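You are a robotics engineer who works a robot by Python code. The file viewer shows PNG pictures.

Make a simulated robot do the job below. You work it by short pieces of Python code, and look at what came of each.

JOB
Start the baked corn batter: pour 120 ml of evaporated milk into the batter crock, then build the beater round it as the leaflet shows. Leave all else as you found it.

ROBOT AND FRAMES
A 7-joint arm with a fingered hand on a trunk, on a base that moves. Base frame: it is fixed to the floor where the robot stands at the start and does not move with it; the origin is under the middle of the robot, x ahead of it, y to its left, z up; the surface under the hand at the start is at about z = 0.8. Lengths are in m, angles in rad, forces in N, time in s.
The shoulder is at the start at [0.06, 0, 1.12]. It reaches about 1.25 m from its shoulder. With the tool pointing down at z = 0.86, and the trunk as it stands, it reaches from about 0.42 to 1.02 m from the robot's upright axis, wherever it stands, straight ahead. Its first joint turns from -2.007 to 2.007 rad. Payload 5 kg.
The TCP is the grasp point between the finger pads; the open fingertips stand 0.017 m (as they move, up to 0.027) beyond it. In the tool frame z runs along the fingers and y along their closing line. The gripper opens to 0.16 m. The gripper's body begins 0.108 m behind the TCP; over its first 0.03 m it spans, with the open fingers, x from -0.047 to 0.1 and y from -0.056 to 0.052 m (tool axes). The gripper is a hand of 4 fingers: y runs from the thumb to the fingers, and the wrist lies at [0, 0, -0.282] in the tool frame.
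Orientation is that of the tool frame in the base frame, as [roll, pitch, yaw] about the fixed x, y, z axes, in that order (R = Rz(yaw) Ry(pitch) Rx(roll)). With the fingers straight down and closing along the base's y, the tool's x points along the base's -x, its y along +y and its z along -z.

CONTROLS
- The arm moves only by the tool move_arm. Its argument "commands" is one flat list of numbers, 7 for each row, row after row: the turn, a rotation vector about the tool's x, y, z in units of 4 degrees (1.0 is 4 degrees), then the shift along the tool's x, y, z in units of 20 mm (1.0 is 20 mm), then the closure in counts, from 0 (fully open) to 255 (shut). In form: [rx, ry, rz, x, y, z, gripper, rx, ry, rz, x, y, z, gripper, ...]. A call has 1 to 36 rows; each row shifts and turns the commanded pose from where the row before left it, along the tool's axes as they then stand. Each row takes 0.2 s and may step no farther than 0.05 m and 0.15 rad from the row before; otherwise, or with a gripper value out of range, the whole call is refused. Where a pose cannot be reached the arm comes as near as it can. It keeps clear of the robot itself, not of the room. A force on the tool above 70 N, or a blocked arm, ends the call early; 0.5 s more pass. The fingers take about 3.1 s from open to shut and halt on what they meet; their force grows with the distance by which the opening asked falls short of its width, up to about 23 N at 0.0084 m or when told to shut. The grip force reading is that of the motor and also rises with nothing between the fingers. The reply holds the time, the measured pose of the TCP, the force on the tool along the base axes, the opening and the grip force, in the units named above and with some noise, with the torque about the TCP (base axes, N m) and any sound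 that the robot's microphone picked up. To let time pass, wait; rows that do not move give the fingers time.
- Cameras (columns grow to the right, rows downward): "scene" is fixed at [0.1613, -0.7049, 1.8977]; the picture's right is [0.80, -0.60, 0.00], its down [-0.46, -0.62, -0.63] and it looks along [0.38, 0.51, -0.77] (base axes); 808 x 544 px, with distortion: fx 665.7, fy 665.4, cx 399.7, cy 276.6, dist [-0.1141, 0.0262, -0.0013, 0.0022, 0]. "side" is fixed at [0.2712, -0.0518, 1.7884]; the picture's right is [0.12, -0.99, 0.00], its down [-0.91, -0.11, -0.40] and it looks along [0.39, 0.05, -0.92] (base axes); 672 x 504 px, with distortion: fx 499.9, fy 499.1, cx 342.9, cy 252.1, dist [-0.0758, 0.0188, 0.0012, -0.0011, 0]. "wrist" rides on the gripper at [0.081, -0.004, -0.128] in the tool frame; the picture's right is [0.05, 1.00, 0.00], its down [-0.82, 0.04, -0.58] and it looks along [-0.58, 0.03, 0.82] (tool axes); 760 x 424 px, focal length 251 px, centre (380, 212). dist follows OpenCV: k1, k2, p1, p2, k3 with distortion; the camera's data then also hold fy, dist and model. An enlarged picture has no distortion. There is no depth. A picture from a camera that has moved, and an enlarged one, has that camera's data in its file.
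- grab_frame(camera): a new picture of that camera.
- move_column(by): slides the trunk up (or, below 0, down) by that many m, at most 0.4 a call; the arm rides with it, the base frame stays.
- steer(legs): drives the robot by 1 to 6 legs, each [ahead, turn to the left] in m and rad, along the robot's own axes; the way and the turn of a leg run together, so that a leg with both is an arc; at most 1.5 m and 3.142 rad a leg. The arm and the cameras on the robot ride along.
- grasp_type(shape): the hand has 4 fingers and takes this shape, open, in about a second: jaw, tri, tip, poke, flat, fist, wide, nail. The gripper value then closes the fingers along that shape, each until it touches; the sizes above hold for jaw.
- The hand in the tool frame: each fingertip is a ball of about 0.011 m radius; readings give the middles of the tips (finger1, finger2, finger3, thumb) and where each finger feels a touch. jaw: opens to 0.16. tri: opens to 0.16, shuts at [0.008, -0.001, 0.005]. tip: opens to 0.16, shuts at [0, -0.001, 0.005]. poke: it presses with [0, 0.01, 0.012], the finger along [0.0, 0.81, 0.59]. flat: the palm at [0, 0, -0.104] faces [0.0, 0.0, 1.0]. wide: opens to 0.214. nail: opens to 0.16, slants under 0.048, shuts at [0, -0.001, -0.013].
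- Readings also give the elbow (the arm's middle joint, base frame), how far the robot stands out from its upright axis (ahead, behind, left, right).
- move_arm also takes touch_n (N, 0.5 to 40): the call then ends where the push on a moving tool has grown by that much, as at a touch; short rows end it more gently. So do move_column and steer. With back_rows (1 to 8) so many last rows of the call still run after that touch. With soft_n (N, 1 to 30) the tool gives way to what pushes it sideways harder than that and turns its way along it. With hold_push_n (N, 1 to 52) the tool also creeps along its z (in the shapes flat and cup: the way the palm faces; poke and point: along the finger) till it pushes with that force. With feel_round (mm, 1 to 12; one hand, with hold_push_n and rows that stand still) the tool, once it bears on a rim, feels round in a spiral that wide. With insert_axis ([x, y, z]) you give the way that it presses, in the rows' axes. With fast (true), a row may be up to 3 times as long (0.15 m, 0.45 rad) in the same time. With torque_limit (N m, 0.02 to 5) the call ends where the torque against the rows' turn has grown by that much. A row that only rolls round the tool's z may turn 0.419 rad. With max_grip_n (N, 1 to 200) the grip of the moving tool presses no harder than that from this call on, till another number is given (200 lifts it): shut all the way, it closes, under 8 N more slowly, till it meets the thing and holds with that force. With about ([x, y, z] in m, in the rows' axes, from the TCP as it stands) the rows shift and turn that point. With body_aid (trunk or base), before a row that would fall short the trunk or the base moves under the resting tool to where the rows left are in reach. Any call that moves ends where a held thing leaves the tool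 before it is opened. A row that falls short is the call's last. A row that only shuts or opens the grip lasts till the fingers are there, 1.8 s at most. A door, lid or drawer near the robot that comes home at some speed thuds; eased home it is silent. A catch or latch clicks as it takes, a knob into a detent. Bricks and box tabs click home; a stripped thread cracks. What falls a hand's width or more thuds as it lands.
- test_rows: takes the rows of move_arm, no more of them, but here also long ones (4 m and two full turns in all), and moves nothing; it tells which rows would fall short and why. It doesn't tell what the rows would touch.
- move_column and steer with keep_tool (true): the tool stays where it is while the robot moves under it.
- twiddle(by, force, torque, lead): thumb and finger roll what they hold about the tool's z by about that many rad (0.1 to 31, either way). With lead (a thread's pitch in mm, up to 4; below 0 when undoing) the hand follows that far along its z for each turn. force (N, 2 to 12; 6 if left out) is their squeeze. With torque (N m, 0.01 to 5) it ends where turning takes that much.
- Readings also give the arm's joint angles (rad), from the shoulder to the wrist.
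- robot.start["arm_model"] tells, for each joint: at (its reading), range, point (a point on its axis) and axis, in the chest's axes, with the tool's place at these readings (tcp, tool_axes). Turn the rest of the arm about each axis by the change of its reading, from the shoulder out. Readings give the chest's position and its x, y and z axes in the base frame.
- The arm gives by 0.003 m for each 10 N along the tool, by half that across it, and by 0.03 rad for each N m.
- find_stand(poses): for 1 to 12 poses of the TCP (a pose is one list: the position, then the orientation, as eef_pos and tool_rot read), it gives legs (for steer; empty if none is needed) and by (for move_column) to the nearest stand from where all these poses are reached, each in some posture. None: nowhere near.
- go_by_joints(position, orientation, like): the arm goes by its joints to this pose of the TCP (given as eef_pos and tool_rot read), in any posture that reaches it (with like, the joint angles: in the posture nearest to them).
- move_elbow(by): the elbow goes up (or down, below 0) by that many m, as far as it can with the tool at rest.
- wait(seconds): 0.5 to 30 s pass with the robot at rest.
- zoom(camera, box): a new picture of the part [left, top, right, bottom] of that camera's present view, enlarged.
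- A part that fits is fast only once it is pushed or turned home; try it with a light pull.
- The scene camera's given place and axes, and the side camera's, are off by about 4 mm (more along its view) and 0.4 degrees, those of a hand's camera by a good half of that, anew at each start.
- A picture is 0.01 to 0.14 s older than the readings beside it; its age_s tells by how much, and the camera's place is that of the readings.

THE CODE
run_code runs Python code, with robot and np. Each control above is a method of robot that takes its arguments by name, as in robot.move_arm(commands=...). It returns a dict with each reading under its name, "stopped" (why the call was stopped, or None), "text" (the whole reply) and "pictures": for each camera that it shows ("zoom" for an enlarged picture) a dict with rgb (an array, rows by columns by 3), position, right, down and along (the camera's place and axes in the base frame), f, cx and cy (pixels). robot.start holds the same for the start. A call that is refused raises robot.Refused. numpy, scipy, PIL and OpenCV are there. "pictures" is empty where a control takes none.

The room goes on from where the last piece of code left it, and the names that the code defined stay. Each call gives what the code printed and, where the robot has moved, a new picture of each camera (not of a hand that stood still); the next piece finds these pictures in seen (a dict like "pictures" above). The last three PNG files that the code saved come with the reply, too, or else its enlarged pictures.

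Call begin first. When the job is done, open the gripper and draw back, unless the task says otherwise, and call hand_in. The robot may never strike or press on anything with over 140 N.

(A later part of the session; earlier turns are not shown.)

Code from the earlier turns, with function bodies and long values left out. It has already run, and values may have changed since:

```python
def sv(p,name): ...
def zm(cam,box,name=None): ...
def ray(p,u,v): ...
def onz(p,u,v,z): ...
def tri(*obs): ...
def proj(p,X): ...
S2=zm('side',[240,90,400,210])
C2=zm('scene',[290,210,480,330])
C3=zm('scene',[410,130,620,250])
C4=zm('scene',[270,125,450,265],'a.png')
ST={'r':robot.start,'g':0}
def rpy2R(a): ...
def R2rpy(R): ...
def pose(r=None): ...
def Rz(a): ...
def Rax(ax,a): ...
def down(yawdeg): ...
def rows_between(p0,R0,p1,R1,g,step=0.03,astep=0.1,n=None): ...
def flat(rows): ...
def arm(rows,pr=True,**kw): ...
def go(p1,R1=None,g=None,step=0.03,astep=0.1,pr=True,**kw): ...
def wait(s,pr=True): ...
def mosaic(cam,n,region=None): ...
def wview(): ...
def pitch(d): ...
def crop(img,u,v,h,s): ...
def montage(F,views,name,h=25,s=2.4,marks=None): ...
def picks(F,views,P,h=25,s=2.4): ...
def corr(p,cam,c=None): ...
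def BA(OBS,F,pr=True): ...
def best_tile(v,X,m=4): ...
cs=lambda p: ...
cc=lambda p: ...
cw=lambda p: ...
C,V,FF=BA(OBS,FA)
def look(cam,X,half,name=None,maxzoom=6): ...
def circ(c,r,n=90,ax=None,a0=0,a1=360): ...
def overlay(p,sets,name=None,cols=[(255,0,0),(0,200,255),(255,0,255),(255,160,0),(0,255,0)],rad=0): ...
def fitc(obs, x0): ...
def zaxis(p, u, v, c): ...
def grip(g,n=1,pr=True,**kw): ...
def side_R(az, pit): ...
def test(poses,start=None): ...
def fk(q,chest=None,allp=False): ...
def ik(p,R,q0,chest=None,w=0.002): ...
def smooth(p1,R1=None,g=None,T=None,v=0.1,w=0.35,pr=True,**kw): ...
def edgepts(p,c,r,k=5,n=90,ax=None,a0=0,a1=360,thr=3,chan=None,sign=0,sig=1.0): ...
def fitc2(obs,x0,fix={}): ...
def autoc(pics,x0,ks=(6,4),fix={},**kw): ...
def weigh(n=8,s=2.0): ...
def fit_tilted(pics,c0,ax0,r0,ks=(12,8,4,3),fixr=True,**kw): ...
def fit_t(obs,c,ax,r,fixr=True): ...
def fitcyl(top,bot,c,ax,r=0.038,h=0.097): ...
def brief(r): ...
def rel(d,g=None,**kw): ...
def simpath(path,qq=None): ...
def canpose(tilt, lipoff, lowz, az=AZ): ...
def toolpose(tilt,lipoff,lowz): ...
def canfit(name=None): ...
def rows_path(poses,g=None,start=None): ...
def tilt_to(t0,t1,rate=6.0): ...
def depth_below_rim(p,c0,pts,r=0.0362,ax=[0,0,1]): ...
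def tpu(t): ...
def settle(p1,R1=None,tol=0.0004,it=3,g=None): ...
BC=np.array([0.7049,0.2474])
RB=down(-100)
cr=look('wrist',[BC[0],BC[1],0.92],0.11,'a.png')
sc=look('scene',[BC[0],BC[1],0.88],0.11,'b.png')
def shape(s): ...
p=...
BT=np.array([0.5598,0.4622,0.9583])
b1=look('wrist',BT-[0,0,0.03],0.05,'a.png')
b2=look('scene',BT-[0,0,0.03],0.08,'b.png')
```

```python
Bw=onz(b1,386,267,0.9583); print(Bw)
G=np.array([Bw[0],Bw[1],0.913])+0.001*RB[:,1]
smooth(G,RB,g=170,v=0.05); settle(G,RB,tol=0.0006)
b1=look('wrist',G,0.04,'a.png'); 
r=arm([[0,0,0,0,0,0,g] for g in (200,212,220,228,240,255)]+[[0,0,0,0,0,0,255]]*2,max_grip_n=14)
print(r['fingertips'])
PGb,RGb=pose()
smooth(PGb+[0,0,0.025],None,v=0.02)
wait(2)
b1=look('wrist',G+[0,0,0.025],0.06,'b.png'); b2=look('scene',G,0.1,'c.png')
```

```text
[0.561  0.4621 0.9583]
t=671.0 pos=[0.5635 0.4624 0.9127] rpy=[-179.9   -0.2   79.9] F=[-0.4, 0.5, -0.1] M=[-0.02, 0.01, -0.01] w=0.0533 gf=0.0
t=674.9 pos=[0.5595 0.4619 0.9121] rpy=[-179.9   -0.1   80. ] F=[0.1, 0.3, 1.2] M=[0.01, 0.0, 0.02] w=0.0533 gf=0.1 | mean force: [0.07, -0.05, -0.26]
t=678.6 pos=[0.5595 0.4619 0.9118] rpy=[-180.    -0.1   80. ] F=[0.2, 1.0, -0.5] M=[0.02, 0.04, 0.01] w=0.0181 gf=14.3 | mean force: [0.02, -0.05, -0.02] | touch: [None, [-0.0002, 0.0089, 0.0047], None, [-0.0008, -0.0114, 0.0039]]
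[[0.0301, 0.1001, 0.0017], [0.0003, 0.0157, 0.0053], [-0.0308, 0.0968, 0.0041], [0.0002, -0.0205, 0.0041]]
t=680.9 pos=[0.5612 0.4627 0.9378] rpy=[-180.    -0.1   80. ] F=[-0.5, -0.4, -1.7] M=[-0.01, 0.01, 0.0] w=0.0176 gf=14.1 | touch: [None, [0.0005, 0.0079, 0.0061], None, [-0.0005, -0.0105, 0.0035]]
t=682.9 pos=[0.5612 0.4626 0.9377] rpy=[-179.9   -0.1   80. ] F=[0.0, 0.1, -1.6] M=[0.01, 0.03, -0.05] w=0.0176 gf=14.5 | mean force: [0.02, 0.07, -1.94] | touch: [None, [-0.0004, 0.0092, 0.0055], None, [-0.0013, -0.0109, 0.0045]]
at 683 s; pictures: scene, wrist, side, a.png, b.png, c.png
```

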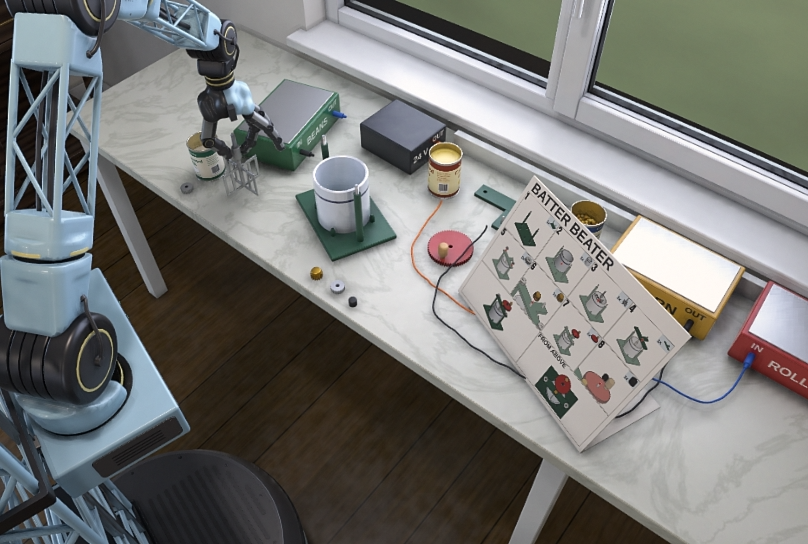

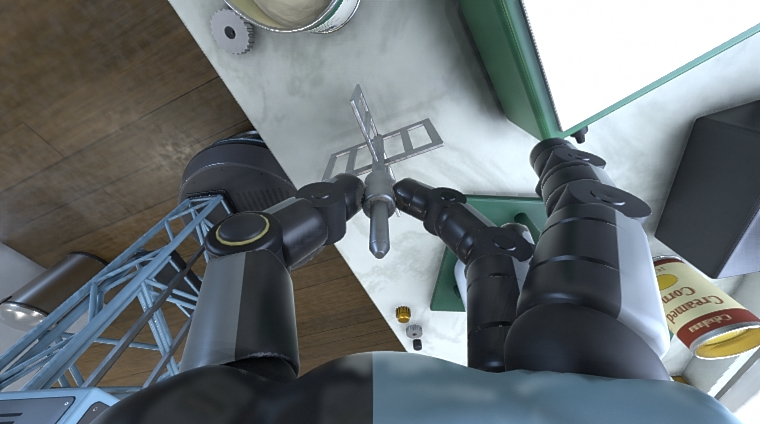

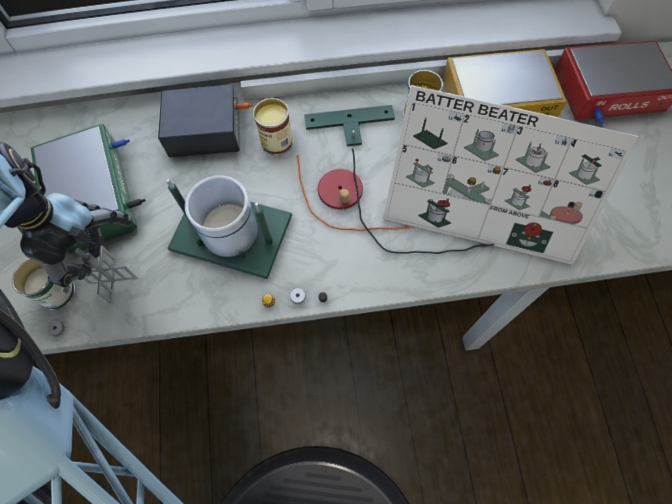

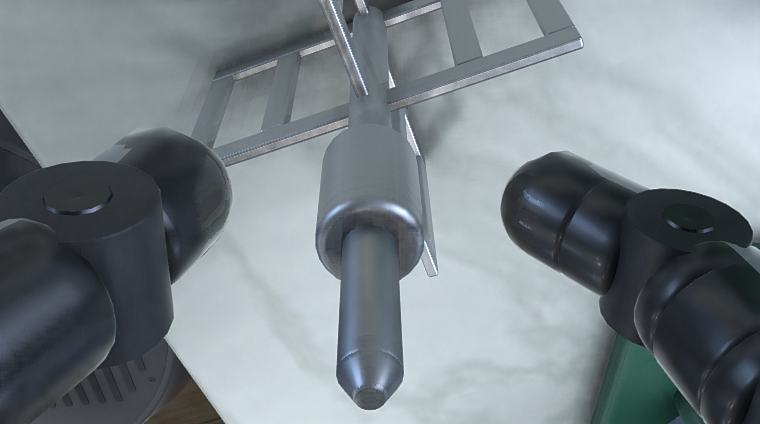

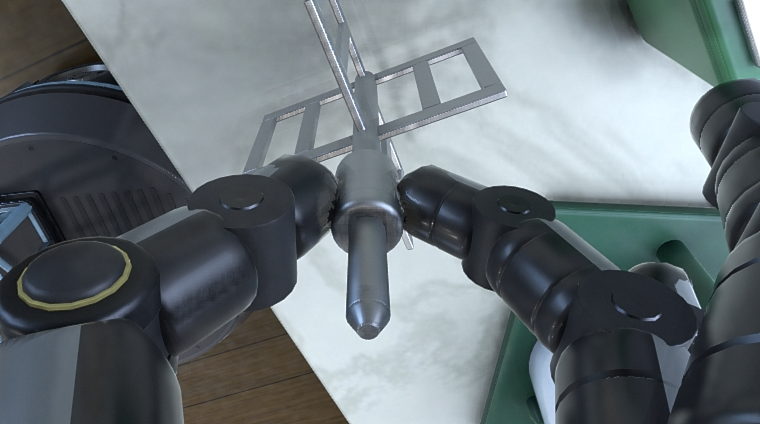

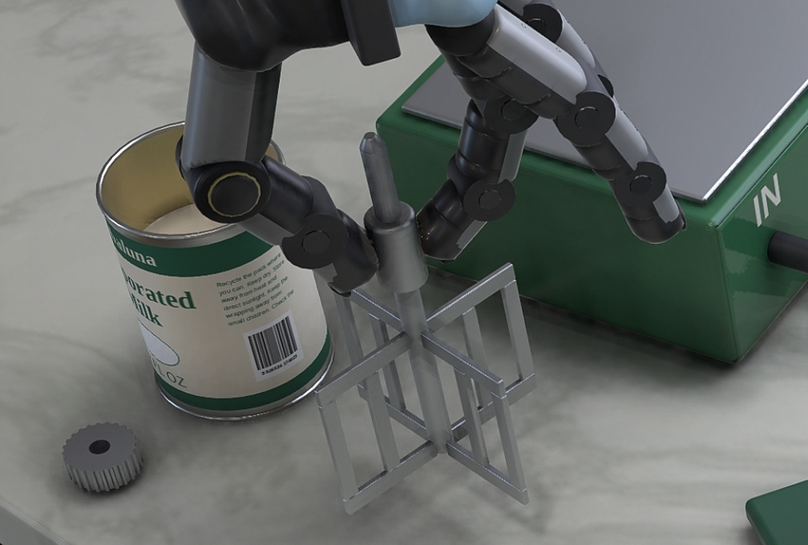

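```python
p,R=pose()
print('top',tri((b1,367,330),(b2,369,135)),'bottom',tri((b1,366,78),(b2,440,446)),p)
CC=np.array([0.7044,0.2478])
smooth([p[0],p[1],1.11],RB,v=0.07)
smooth([CC[0],CC[1],1.11],RB,v=0.07)
smooth([CC[0],CC[1],1.062],RB,v=0.04)
wait(1.5)
p,R=pose()
b1=look('wrist',p-[0,0,0.03],0.075,'a.png'); b2=look('scene',p-[0,0,0.045],0.11,'b.png'); b3=look('side',p-[0,0,0.045],0.11,'c.png')
```

```text
top (array([0.5589, 0.4616, 0.9841]), [0.0004, 0.0004]) bottom (array([0.5574, 0.4632, 0.8249]), [0.0001, 0.0001]) [0.5612 0.4626 0.9377]
t=687.4 pos=[0.5617 0.4623 1.1097] rpy=[-179.8    0.2   80.3] F=[-0.6, -0.6, -3.1] M=[0.02, 0.01, 0.0] w=0.0176 gf=14.1 | touch: [None, [0.0008, 0.0096, 0.0054], None, [-0.0009, -0.011, 0.0042]]
t=693.3 pos=[0.7032 0.2466 1.1092] rpy=[179.6  -0.1  79.9] F=[0.3, 0.2, -1.4] M=[-0.02, -0.02, -0.01] w=0.0176 gf=14.3 | touch: [None, [-0.0001, 0.0081, 0.0059], None, [-0.0005, -0.0112, 0.0041]]
t=695.7 pos=[0.704  0.2484 1.0622] rpy=[-179.9   -0.3   79.8] F=[0.4, -0.1, -1.8] M=[0.02, -0.02, -0.02] w=0.0176 gf=13.8 | touch: [None, [-0.0001, 0.0093, 0.0053], None, [-0.001, -0.0111, 0.0039]]
t=697.2 pos=[0.704  0.2485 1.0622] rpy=[-179.9   -0.3   79.8] F=[-0.9, 0.4, -1.5] M=[0.01, 0.01, 0.02] w=0.0176 gf=13.6 | mean force: [0.17, -0.3, -2.03] | touch: [None, [-0.0002, 0.009, 0.0048], None, [-0.0008, -0.0108, 0.004]]
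at 697 s; pictures: scene, wrist, side, a.png, b.png, c.png
```

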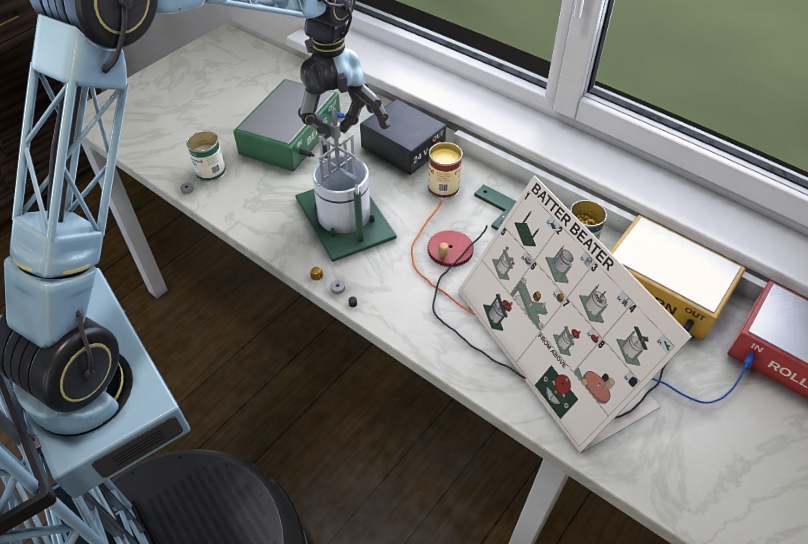

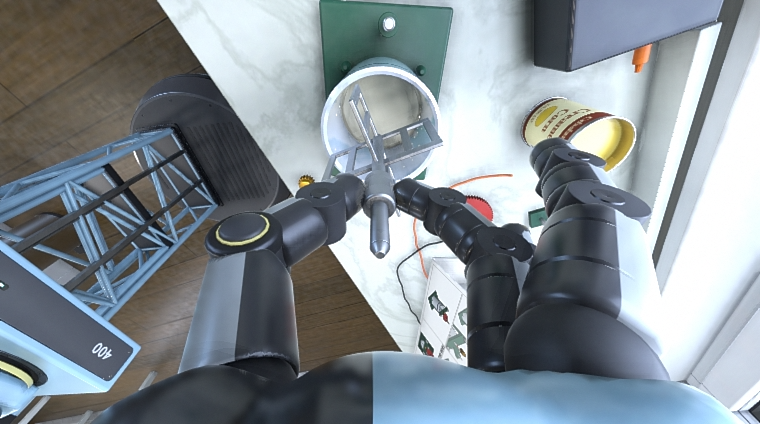

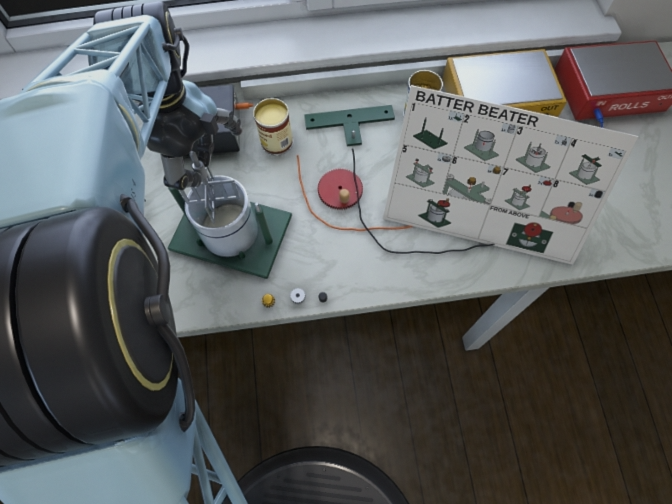

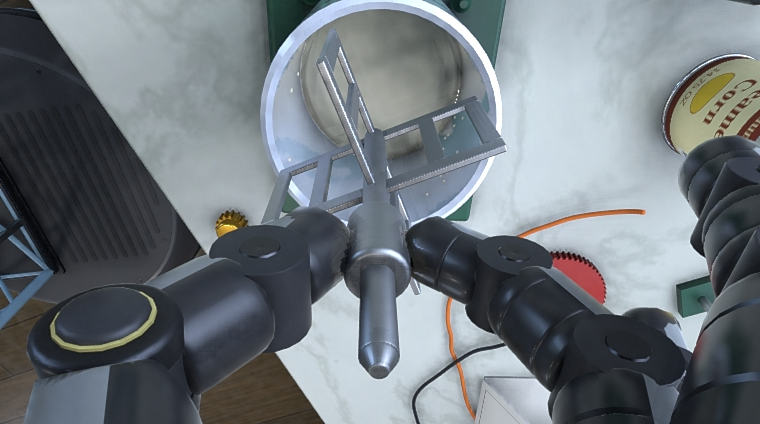

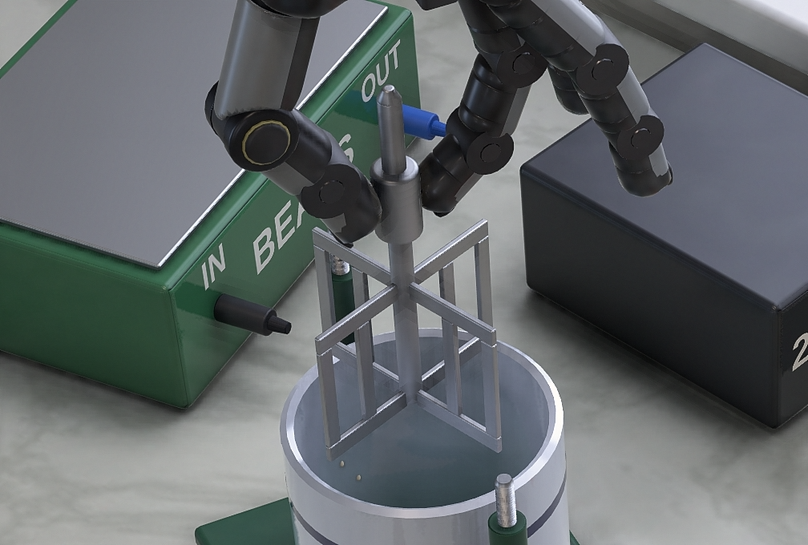

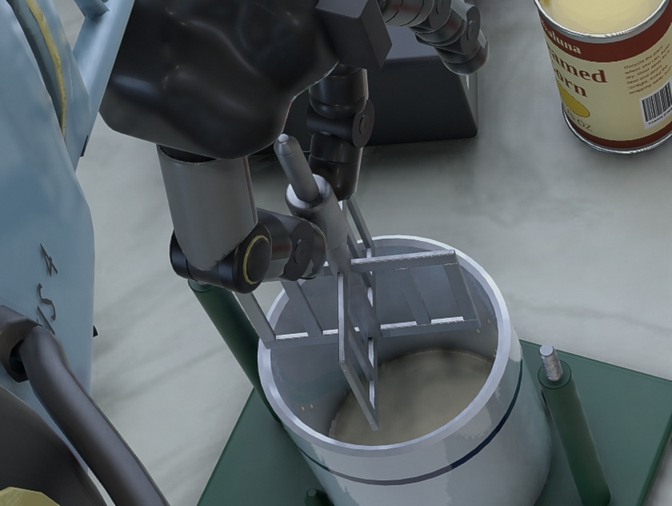

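```python
top=tri((b1,378,371),(b2,388,88),(b3,283,137)); bot=tri((b1,373,133),(b2,409,400),(b3,371,334)); print(top,bot,p)
e1=tri((b2,333,459),(b3,376,430)); e2=tri((b2,500,451),(b3,478,330)); e3=tri((b3,270,347),(b1,334,30)); print(e1,e2,e3,(e2[0]+e3[0])/2)
print(fit_tilted([b1,b3],[CC[0],CC[1],0.9378],[0,0,1],0.0611,ks=(4,3)))
```

```text
(array([0.7035, 0.2482, 1.1104]), [0.0001, 0.0003, 0.0003]) (array([0.7008, 0.2503, 0.9505]), [0.0002, 0.0008, 0.001]) [0.704  0.2485 1.0622]
(array([0.6531, 0.2375, 0.9501]), [0.0009, 0.0009]) (array([0.7129, 0.2014, 0.9479]), [0.0014, 0.0014]) (array([0.6895, 0.2971, 0.9503]), [0.0003, 0.0003]) [0.7012 0.2492 0.9491]
(array([0.7039, 0.2475, 0.9375]), array([0.0085, 0.0328, 0.9994]), 0.0611, 0.00027824990969995897)
at 697 s; pictures: none, as the robot has not moved
```

```python
ax=top[0]-np.array([0.7010,0.2497,0.9500]); ax/=np.linalg.norm(ax)
Rfix=Rax(np.cross(ax,[0,0,1]),np.arccos(ax[2])); p,R=pose()
topT=R.T@(top[0]-p); botT=R.T@(np.array([0.7010,0.2497,0.9500])-p)
RB2=Rfix@R
def over(xy,offT,R,z):
    o=R@offT; return np.array([xy[0]-o[0],xy[1]-o[1],z])
MID=np.array([0.7047,0.2476])
smooth(over(MID,botT,RB2,1.056),RB2,v=0.02)
wait(0.5); p,R=pose(); print(p+R@botT,p+R@topT)
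r=go(over(MID,botT,RB2,0.96),RB2,step=0.004,touch_n=2.5)
wait(0.5); p,R=pose(); print(p+R@botT,p+R@topT)
```

```text
t=698.3 pos=[0.7052 0.2472 1.0566] rpy=[179.2   0.3  79.9] F=[-0.3, 0.6, -2.6] M=[-0.02, 0.01, 0.01] w=0.0176 gf=13.7 | touch: [None, [0.0003, 0.0095, 0.0051], None, [-0.0011, -0.0117, 0.0045]]
t=698.8 pos=[0.7054 0.2474 1.0567] rpy=[179.1   0.3  79.9] F=[0.2, 0.0, -1.7] M=[0.03, -0.03, 0.0] w=0.0176 gf=14.0 | mean force: [-0.06, 0.1, -1.72] | touch: [None, [0.0004, 0.0097, 0.0054], None, [-0.0013, -0.0112, 0.004]]
[0.7041 0.2472 0.9445] [0.7042 0.2477 1.1049]
t=704.2 pos=[0.7077 0.2461 0.959 ] rpy=[179.1   0.3  79.9] F=[-0.4, 0.8, -1.6] M=[-0.01, 0.01, 0.0] w=0.0176 gf=13.7 | touch: [None, [0.0003, 0.0092, 0.0055], None, [-0.0009, -0.0116, 0.0035]]
t=704.7 pos=[0.7078 0.2463 0.9592] rpy=[179.1   0.3  79.9] F=[-0.5, 0.3, -2.1] M=[-0.01, -0.03, 0.01] w=0.0176 gf=13.6 | mean force: [0.02, -0.16, -2.22] | touch: [None, [-0.0003, 0.0089, 0.0047], None, [-0.0007, -0.0111, 0.0044]]
[0.7065 0.2461 0.847 ] [0.7066 0.2466 1.0074]
at 705 s; pictures: scene, wrist, side
```

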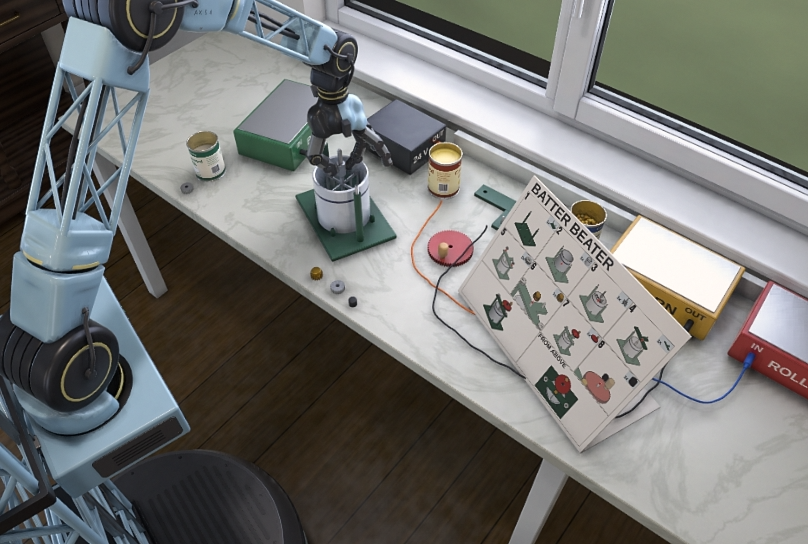

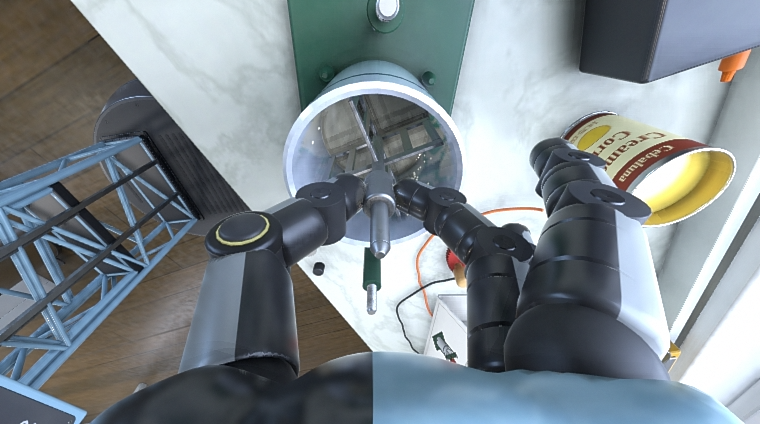

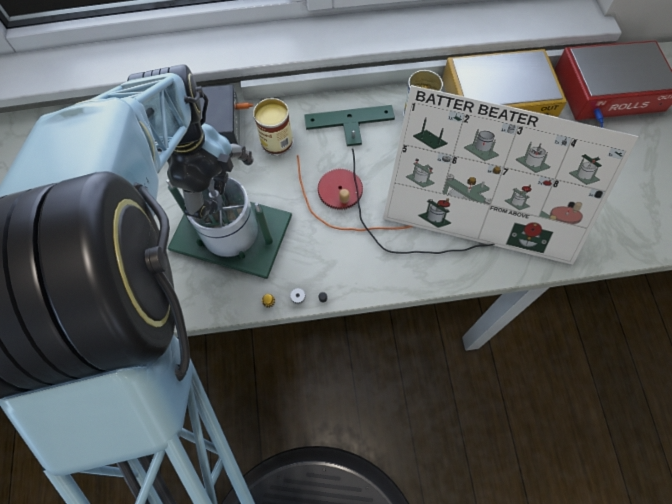

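```python
go(over(MID,botT,RB2,0.942),RB2,step=0.004,touch_n=2.5)
wait(0.5); p,R=pose(); print(p+R@botT,p+R@topT)
go(over(MID,botT,RB2,0.926),RB2,step=0.0015,touch_n=2.0)
wait(0.5); p,R=pose(); print(p+R@botT,p+R@topT)
b2=look('scene',p,0.08,'b.png')
```

```text
t=706.3 pos=[0.7063 0.2479 0.9424] rpy=[179.1   0.3  79.9] F=[0.3, 0.2, -2.3] M=[-0.01, 0.03, -0.02] w=0.0176 gf=13.3 | touch: [None, [0.0004, 0.0092, 0.0052], None, [-0.0011, -0.011, 0.0038]]
t=706.8 pos=[0.7064 0.2478 0.9423] rpy=[179.1   0.3  79.9] F=[-0.2, -0.7, -2.2] M=[0.0, 0.0, 0.0] w=0.0176 gf=13.6 | mean force: [-0.21, 0.06, -1.77] | touch: [None, [0.0004, 0.0087, 0.0059], None, [-0.0008, -0.0107, 0.0043]]
[0.7051 0.2476 0.8301] [0.7052 0.2481 0.9905]
t=709.0 pos=[0.7058 0.248  0.9335] rpy=[179.   -0.1  80. ] F=[-1.3, 0.1, -0.6] M=[0.0, 0.0, -0.01] w=0.0176 gf=14.7 STOP:stopped in row 9: the force on the tool changed by as much as was asked; the commanded pose now lies on the ro | touch: [None, [-0.0001, 0.0089, 0.0058], None, [-0.0008, -0.0113, 0.0034]]
t=709.5 pos=[0.7058 0.248  0.9335] rpy=[179.   -0.1  80. ] F=[-0.4, 0.1, -1.1] M=[0.02, 0.0, 0.01] w=0.0176 gf=13.9 | mean force: [-0.58, -0.16, -1.05] | touch: [None, [-0.0001, 0.0092, 0.0039], None, [-0.0012, -0.0107, 0.0042]]
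[0.7049 0.2485 0.8213] [0.7045 0.248  0.9816]
at 710 s; pictures: scene, wrist, side, b.png
```

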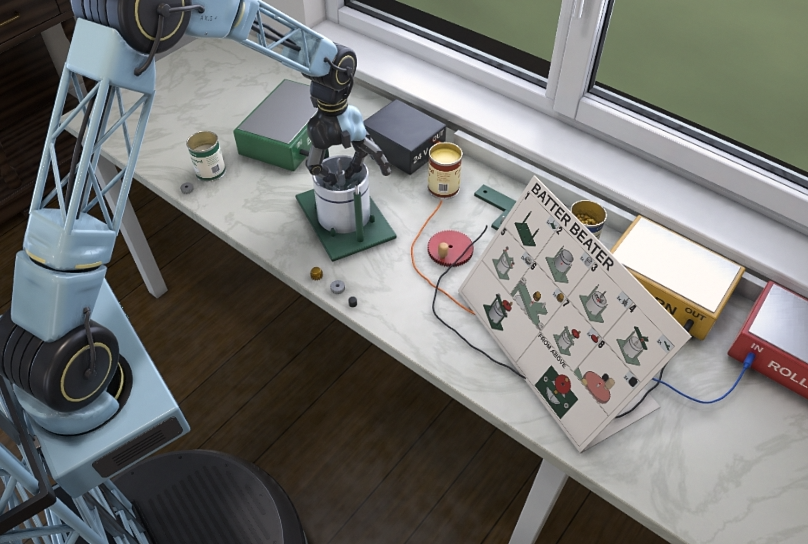

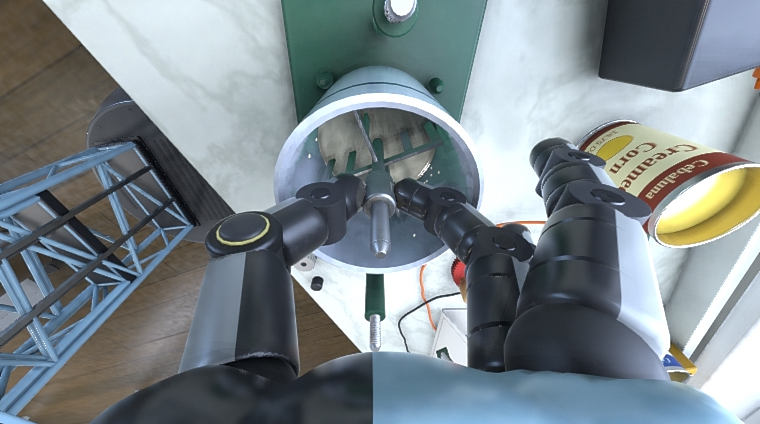

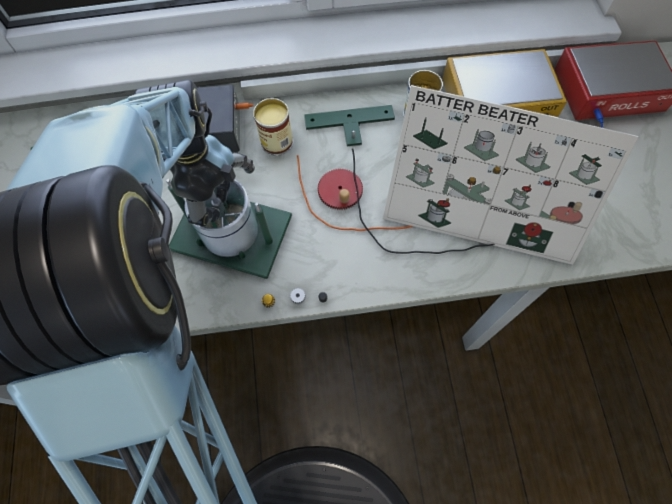

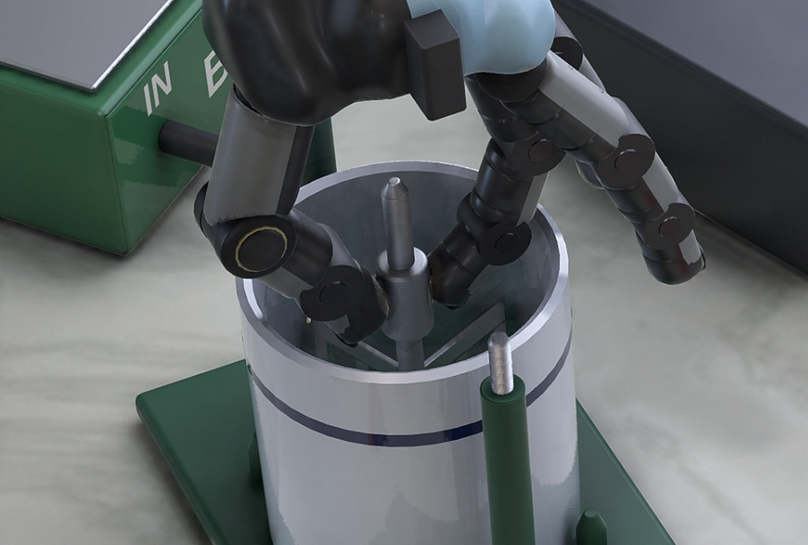

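```python
arm([[0,0,0,0,0,0,g] for g in (232,224,214,204)]+[[0,0,0,0,0,0,204]])
p,R=pose(); go(p+[0,0,0.03],R,step=0.005,touch_n=3)
smooth([p[0],p[1],1.04],RB,g=190,v=0.06)
wait(0.6)
b1=look('wrist',[MID[0],MID[1],0.96],0.1,'a.png'); b2=look('scene',[MID[0],MID[1],0.94],0.09,'b.png'); b3=look('side',[MID[0],MID[1],0.94],0.09,'c.png')
for b in (b1,b2,b3): print(proj(b,[FF['postA'],FF['postB'],[MID[0],MID[1],0.98]]).round(1).tolist())
```

```text
t=711.9 pos=[0.7057 0.2482 0.9335] rpy=[178.9  -0.1  79.8] F=[-0.9, 0.3, 0.0] M=[0.01, -0.01, -0.01] w=0.0315 gf=0.1 | mean force: [-0.1, 0.18, -0.11] | touch: [None, [0.0015, 0.0532, -0.0047], None, None]
t=713.7 pos=[0.7064 0.2477 0.9629] rpy=[178.9  -0.1  79.8] F=[0.1, 0.2, -0.1] M=[0.02, 0.0, 0.0] w=0.0325 gf=0.0
t=716.3 pos=[0.7044 0.2473 1.0399] rpy=[180.   -0.3  79.9] F=[0.1, -0.3, -0.1] M=[0.0, 0.02, 0.02] w=0.0409 gf=0.1
t=716.9 pos=[0.7044 0.2473 1.0399] rpy=[180.   -0.3  79.9] F=[-1.0, -0.6, 0.9] M=[0.02, 0.0, 0.02] w=0.0409 gf=0.1 | mean force: [-0.48, 0.15, -0.26]
[[394.3, -28.2], [372.4, 380.7], [380.5, 228.9]]
[[303.1, 52.9], [501.0, 348.2], [398.0, 191.8]]
[[76.5, 136.5], [552.7, 266.1], [310.7, 198.5]]
at 717 s; pictures: scene, wrist, side, a.png, b.png, c.png
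```

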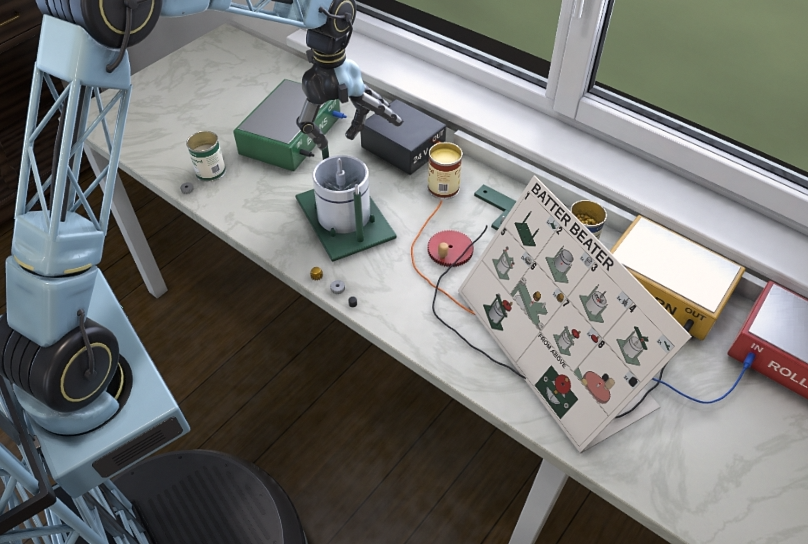

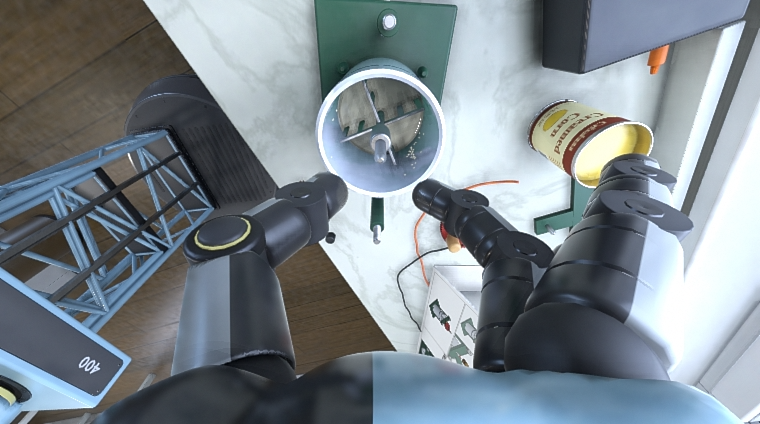

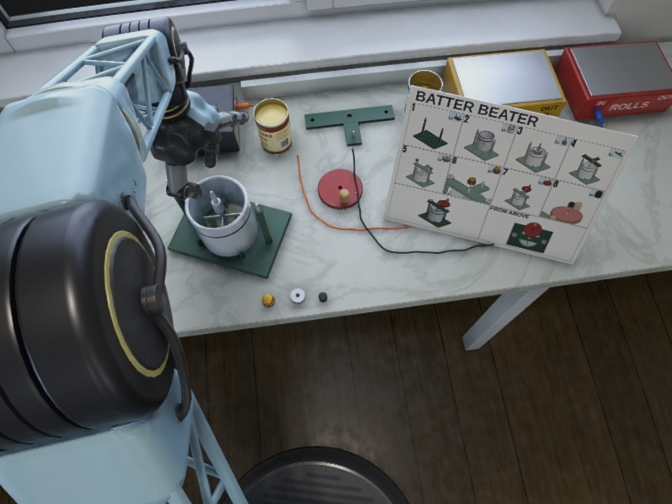

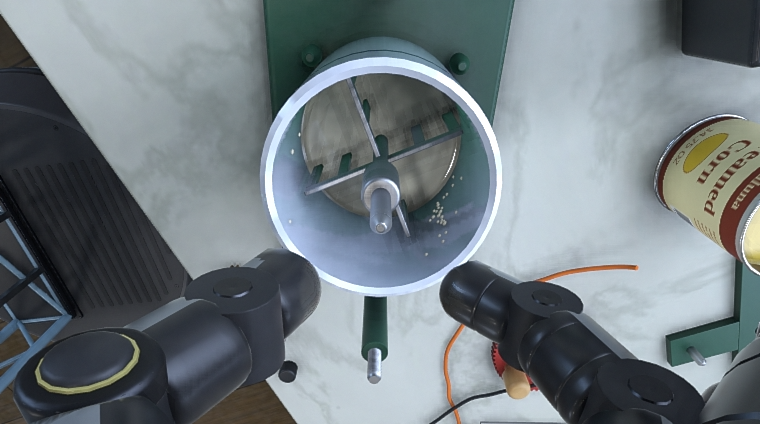

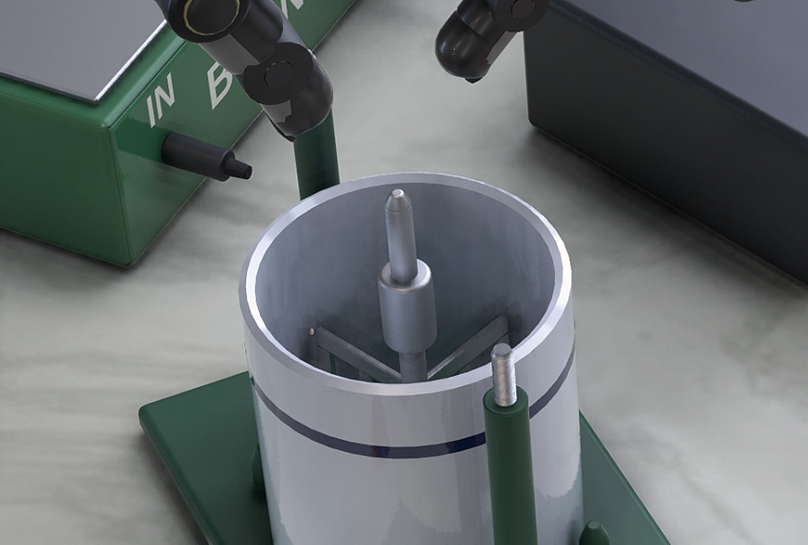

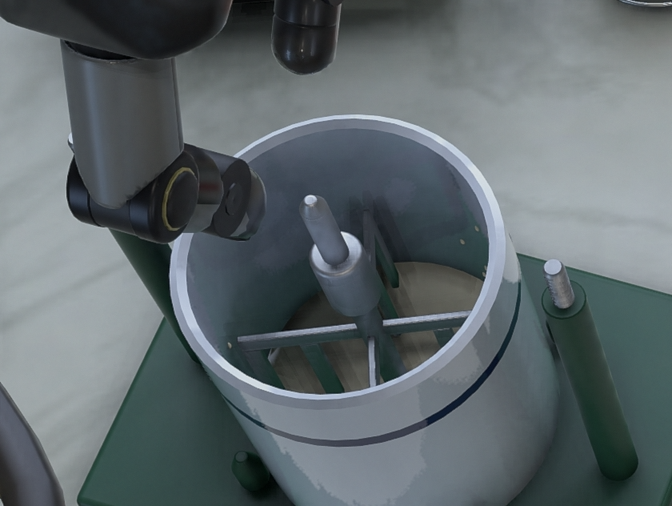

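```python
print('rail foot',onz(cs(S2),20,45,0.8),onz(cs(S2),400,4,0.8))
print('rail top left',zaxis(cc(C3),170,60,onz(cs(S2),20,45,0.8)),onz(cc(C3),166,136,0.8))
def line_tri(pA,a1,a2,pB,b1_,b2_):
    o,d1=ray(pB,*b1_); _,d2=ray(pB,*b2_); n=np.cross(d1,d2); out=[]
    for a in (a1,a2):
        oa,da=ray(pA,*a); out.append(oa+da*((o-oa)@n)/(da@n))
    return out
sA=look('side',[1.15,0.1,0.88],0.2,'a.png'); sB=look('scene',[1.15,0.1,0.88],0.2,'b.png')
print(robot.find_stand(poses=[[1.013,0.018,0.815]+list(R2rpy(down(-75))),[0.73,0.243,0.97]+list(R2rpy(down(80)))])['text'])
print(ST['r']['stands out'])
```

```text
rail foot [1.0671 0.2916 0.8   ] [1.1244 0.0708 0.8   ]
rail top left (np.float64(0.848), 0.0023) [1.0564 0.2746 0.8   ]
legs: [[0.225, 0.0]]
by: 0.0
[0.849, 0.31, 0.355, 0.35]
at 717 s; pictures: scene, wrist, side, a.png, b.png
```

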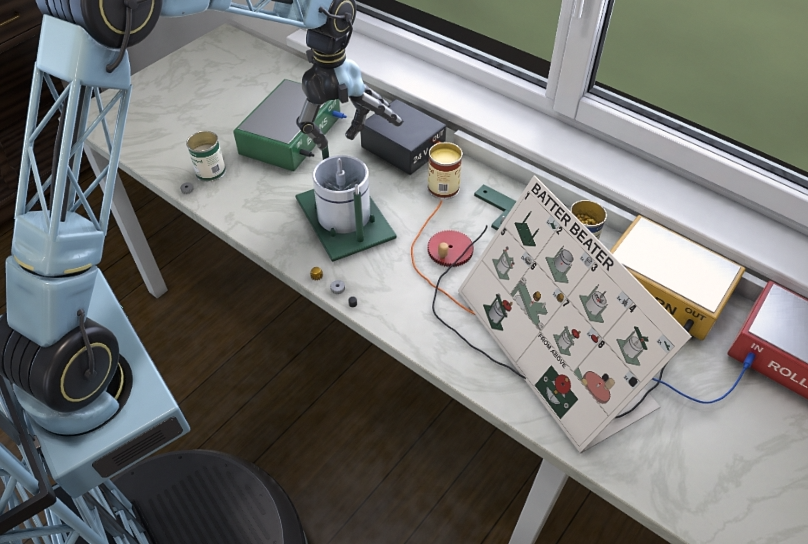

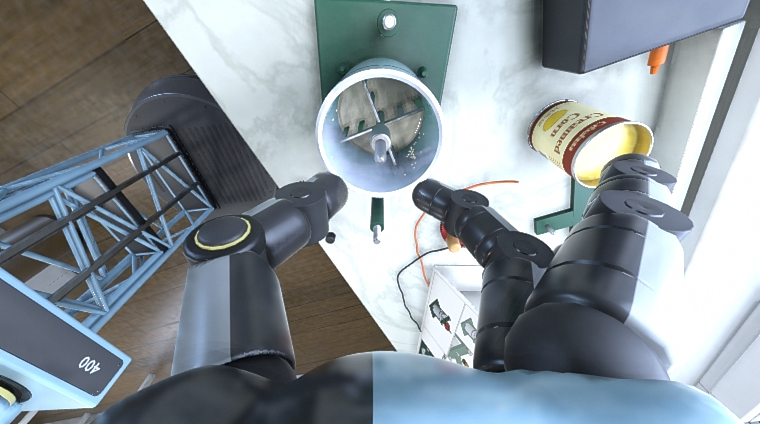

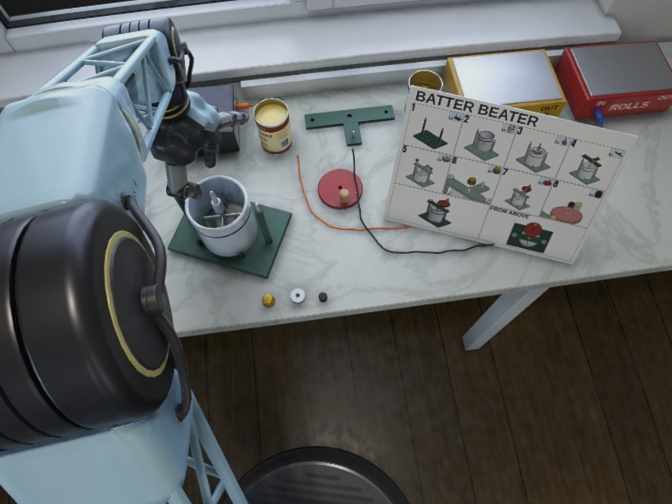

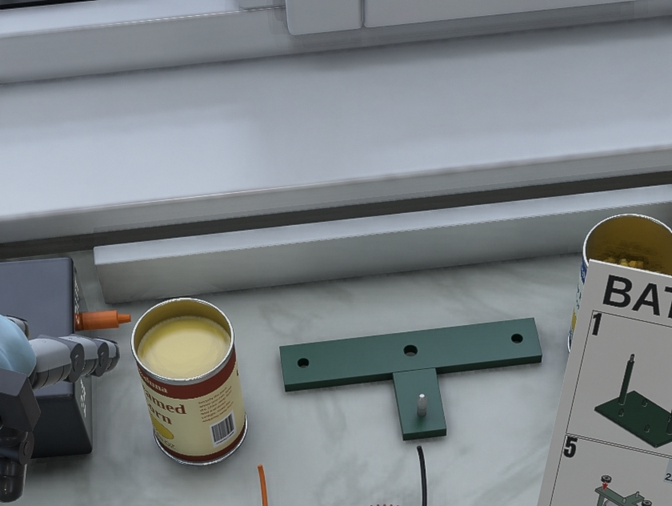

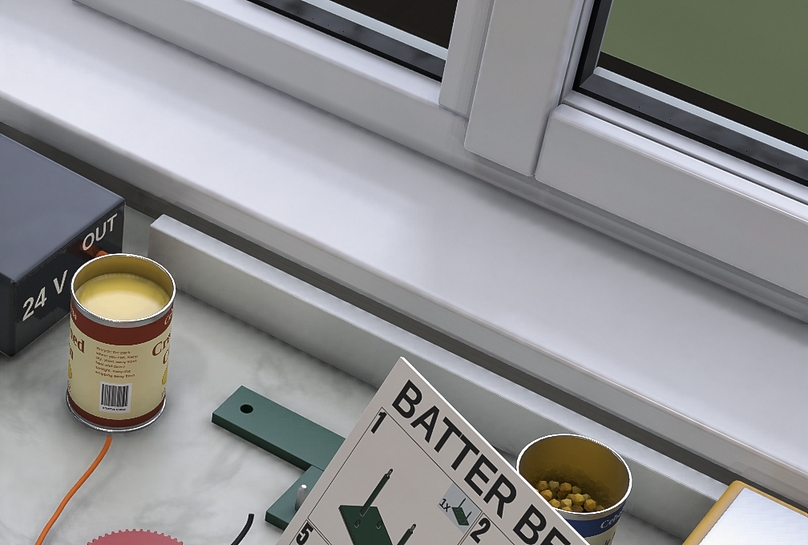

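```python
shape('jaw')
smooth([0.76,0.15,1.09],down(-75.4),g=60,v=0.1)
r=robot.steer(legs=[[0.12,0]]); ST['r']=r; print(brief(r),r['robot x, y, heading'],r['stands out'],r['chest position'],r['chest axes'])
smooth([0.95,0.05,1.0],down(-75.4),g=60,v=0.08)
wait(0.6); print(ST['r']['joint angles'],ST['r']['elbow'])
b1=look('wrist',[1.02,0.02,0.81],0.13,'a.png'); b2=look('wrist',[0.87,0.0,0.81],0.1,'b.png')
print(proj(b1,[FF['brL'],FF['brM'],FF['brR'],FF['pin']]),proj(b2,FF['gear']))
```

```text
t=717.8 pos=[0.7043 0.2473 1.0398] rpy=[180.   -0.3  79.9] F=[-0.5, -0.1, 0.0] M=[-0.02, -0.01, 0.0] w=0.1594 gf=0.1 [[0.0301, 0.0925, 0.0059], [0.0001, 0.0877, 0.0073], [-0.0303, 0.0922, 0.0061], [0.0003, -0.0889, 0.0057]]
t=720.3 pos=[0.7598 0.1516 1.0897] rpy=[-179.7    0.   104.9] F=[-0.4, -0.1, -0.2] M=[-0.03, 0.01, 0.0] w=0.1215 gf=0.1
t=721.9 pos=[0.8798 0.1513 1.0898] rpy=[-179.7    0.   104.7] F=[1.5, 0.6, 0.0] M=[0.0, -0.01, -0.01] w=0.1215 gf=0.1 [0.1184, -0.0005, 0.001] [0.861, 0.31, 0.35, 0.35] [0.1185, 0.0011, 1.1205] [[1.0, 0.0, 0.0001], [0.0, 1.0, -0.0001], [-0.0001, 0.0001, 1.0]]
t=725.9 pos=[0.952  0.0502 1.0006] rpy=[-179.7    0.   104.7] F=[-0.3, -0.1, 0.1] M=[-0.01, 0.0, 0.01] w=0.1215 gf=0.1
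t=726.5 pos=[0.9517 0.0502 1.0005] rpy=[-179.7    0.   104.7] F=[0.3, 0.5, -0.2] M=[-0.02, -0.01, 0.01] w=0.1215 gf=0.1 | mean force: [-0.18, 0.28, -0.06]
[-0.08, 0.7, -0.024, 1.393, 0.017, 1.054, -0.206] [0.531, 0.0289, 1.4734]
[[449.9323  50.2493]
 [417.1796 214.2207]
 [393.2225 334.1907]
 [316.1964 223.5095]] [[318.9508 141.1653]]
at 727 s; pictures: scene, wrist, side, a.png, b.png
```

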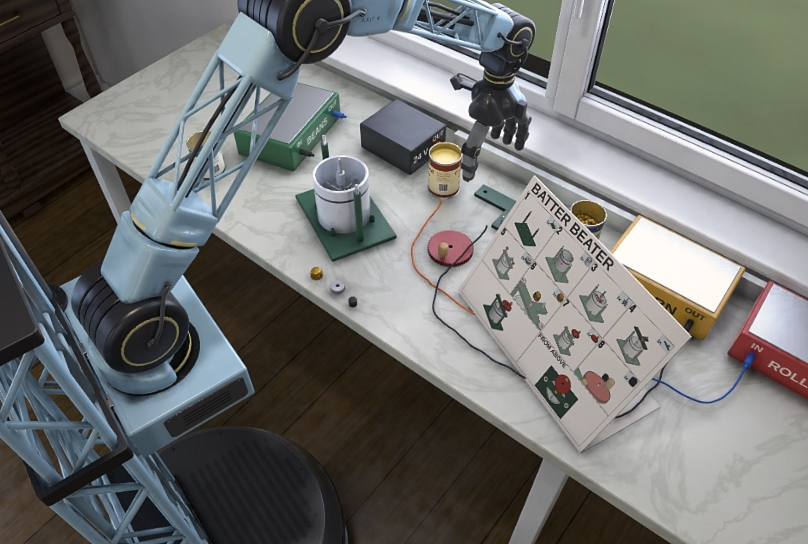

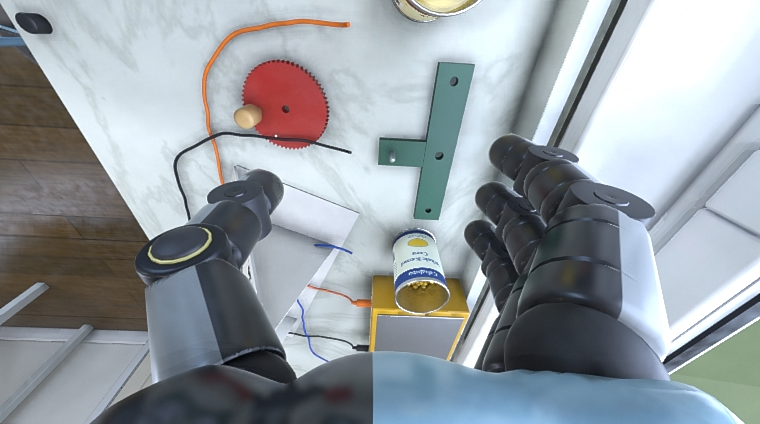

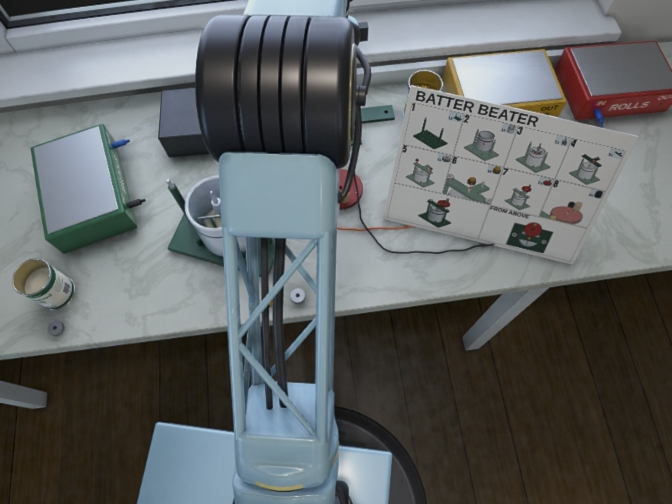

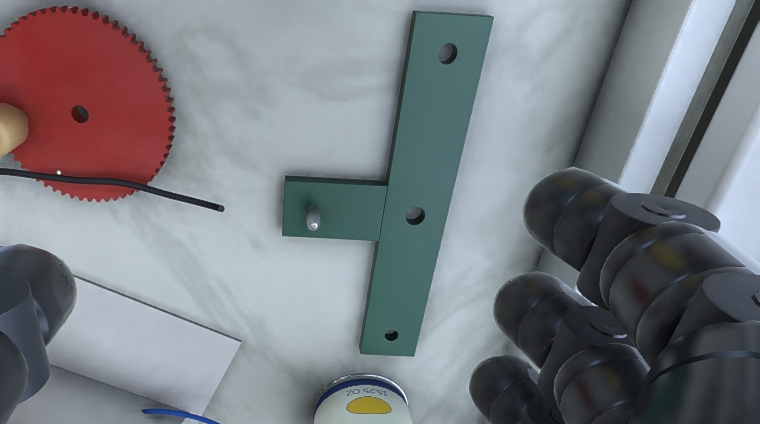

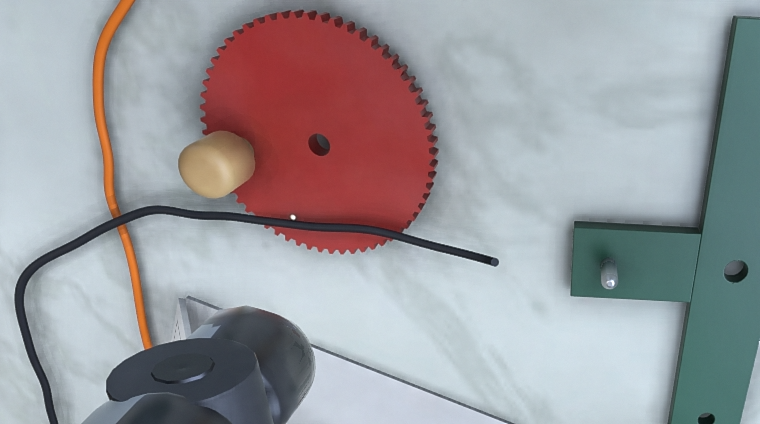

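```python
print('cable end',tri((b2,495,262),(cs(S2),472,249),(cc(C3),291,409)))
def curve_tri(pA,a,pB,poly):
    out=[]
    for u,v in a:
        o,d=ray(pA,u,v); best=None
        for z in np.arange(0.795,0.9,0.0005):
            P=o+d*(z-o[2])/d[2]; q=proj(pB,P)[0]; pl=np.array(poly,float)
            A=pl[:-1];B=pl[1:]; t=np.clip(((q-A)*(B-A)).sum(1)/((B-A)**2).sum(1),0,1); e=np.linalg.norm(A+t[:,None]*(B-A)-q,axis=1).min()
            if best is None or e<best[0]: best=(e,P)
        out.append((round(best[0],1),best[1].round(4).tolist()))
    return out
poly=[(808,130),(785,152),(760,177),(735,207),(700,242),(670,275),(645,297),(630,325),(620,365),(610,410),(612,445),(640,480),(715,543)]
for o in curve_tri(b2,[(440,248),(400,236),(350,227),(300,224),(250,219),(200,213),(160,210),(110,226),(40,262)],cc(C2),poly): print(o)
hl=tri((b1,447,53),(cs(S2),305,129),(cc(C3),285,282)); hm=tri((b1,415,216),(cs(S2),459,111)); hr=tri((b1,391,335),(cs(S2),612,94)); pn=tri((b1,314,225),(cs(S2),476,177),(cc(C3),355,376))
print(hl,hm,hr,pn)
z=hm[0][2]
for uv in [(414,14),(493,17),(414,355),(360,354),(286,181),(282,236),(387,186),(379,240)]: print(uv,onz(b1,*uv,z))
print('bottom corner',zaxis(cs(S2),281,170,onz(cs(S2),279,160,z)),zaxis(cs(S2),449,240,onz(cs(S2),448,230,z)),zaxis(cc(C3),245,299,onz(cc(C3),244,289,z)))
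print('knob top',tri((b2,213,170),(cc(C2),651,165),(cs(S2),438,430)))
print('gear',tri((b2,319,145),(cc(C2),683,172),(cs(S2),420,412)))
```

```text
cable end (array([0.9269, 0.0058, 0.8403]), [0.0004, 0.0001, 0.0004])
(np.float64(0.2), [0.9013, -0.0019, 0.8255])
(np.float64(0.3), [0.882, -0.004, 0.8205])
(np.float64(0.0), [0.8583, -0.0089, 0.816])
(np.float64(0.1), [0.8354, -0.0153, 0.8145])
(np.float64(0.2), [0.8124, -0.0208, 0.813])
(np.float64(0.2), [0.7887, -0.0265, 0.81])
(np.float64(0.1), [0.7712, -0.0303, 0.811])
(np.float64(0.1), [0.7513, -0.0428, 0.8165])
(np.float64(0.0), [0.7207, -0.0693, 0.821])
(array([1.0184, 0.112 , 0.8104]), [0.0004, 0.0006, 0.0002]) (array([1.0408, 0.0255, 0.8118]), [0.0002, 0.0002]) (array([ 1.0639, -0.0612,  0.8107]), [0.0001, 0.0001]) (array([0.9806, 0.0092, 0.8323]), [0.0002, 0.0004, 0.0003])
(414, 14) [0.9941 0.1223 0.8118]
(493, 17) [1.0323 0.1332 0.8118]
(414, 355) [ 1.0864 -0.0716  0.8118]
(360, 354) [ 1.049  -0.0828  0.8118]
(286, 181) [0.9593 0.0218 0.8118]
(282, 236) [ 0.9676 -0.0123  0.8118]
(387, 186) [1.0171 0.0374 0.8118]
(379, 240) [1.0264 0.0039 0.8118]
bottom corner (np.float64(0.8024), 0.0005) (np.float64(0.8022), 0.0006) (np.float64(0.8033), 0.0013)
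knob top (array([0.8085, 0.0116, 0.847 ]), [0.0012, 0.002, 0.001])
gear (array([0.8393, 0.0233, 0.8117]), [0.0009, 0.0002, 0.0008])
at 727 s; pictures: none, as the robot has not moved
```

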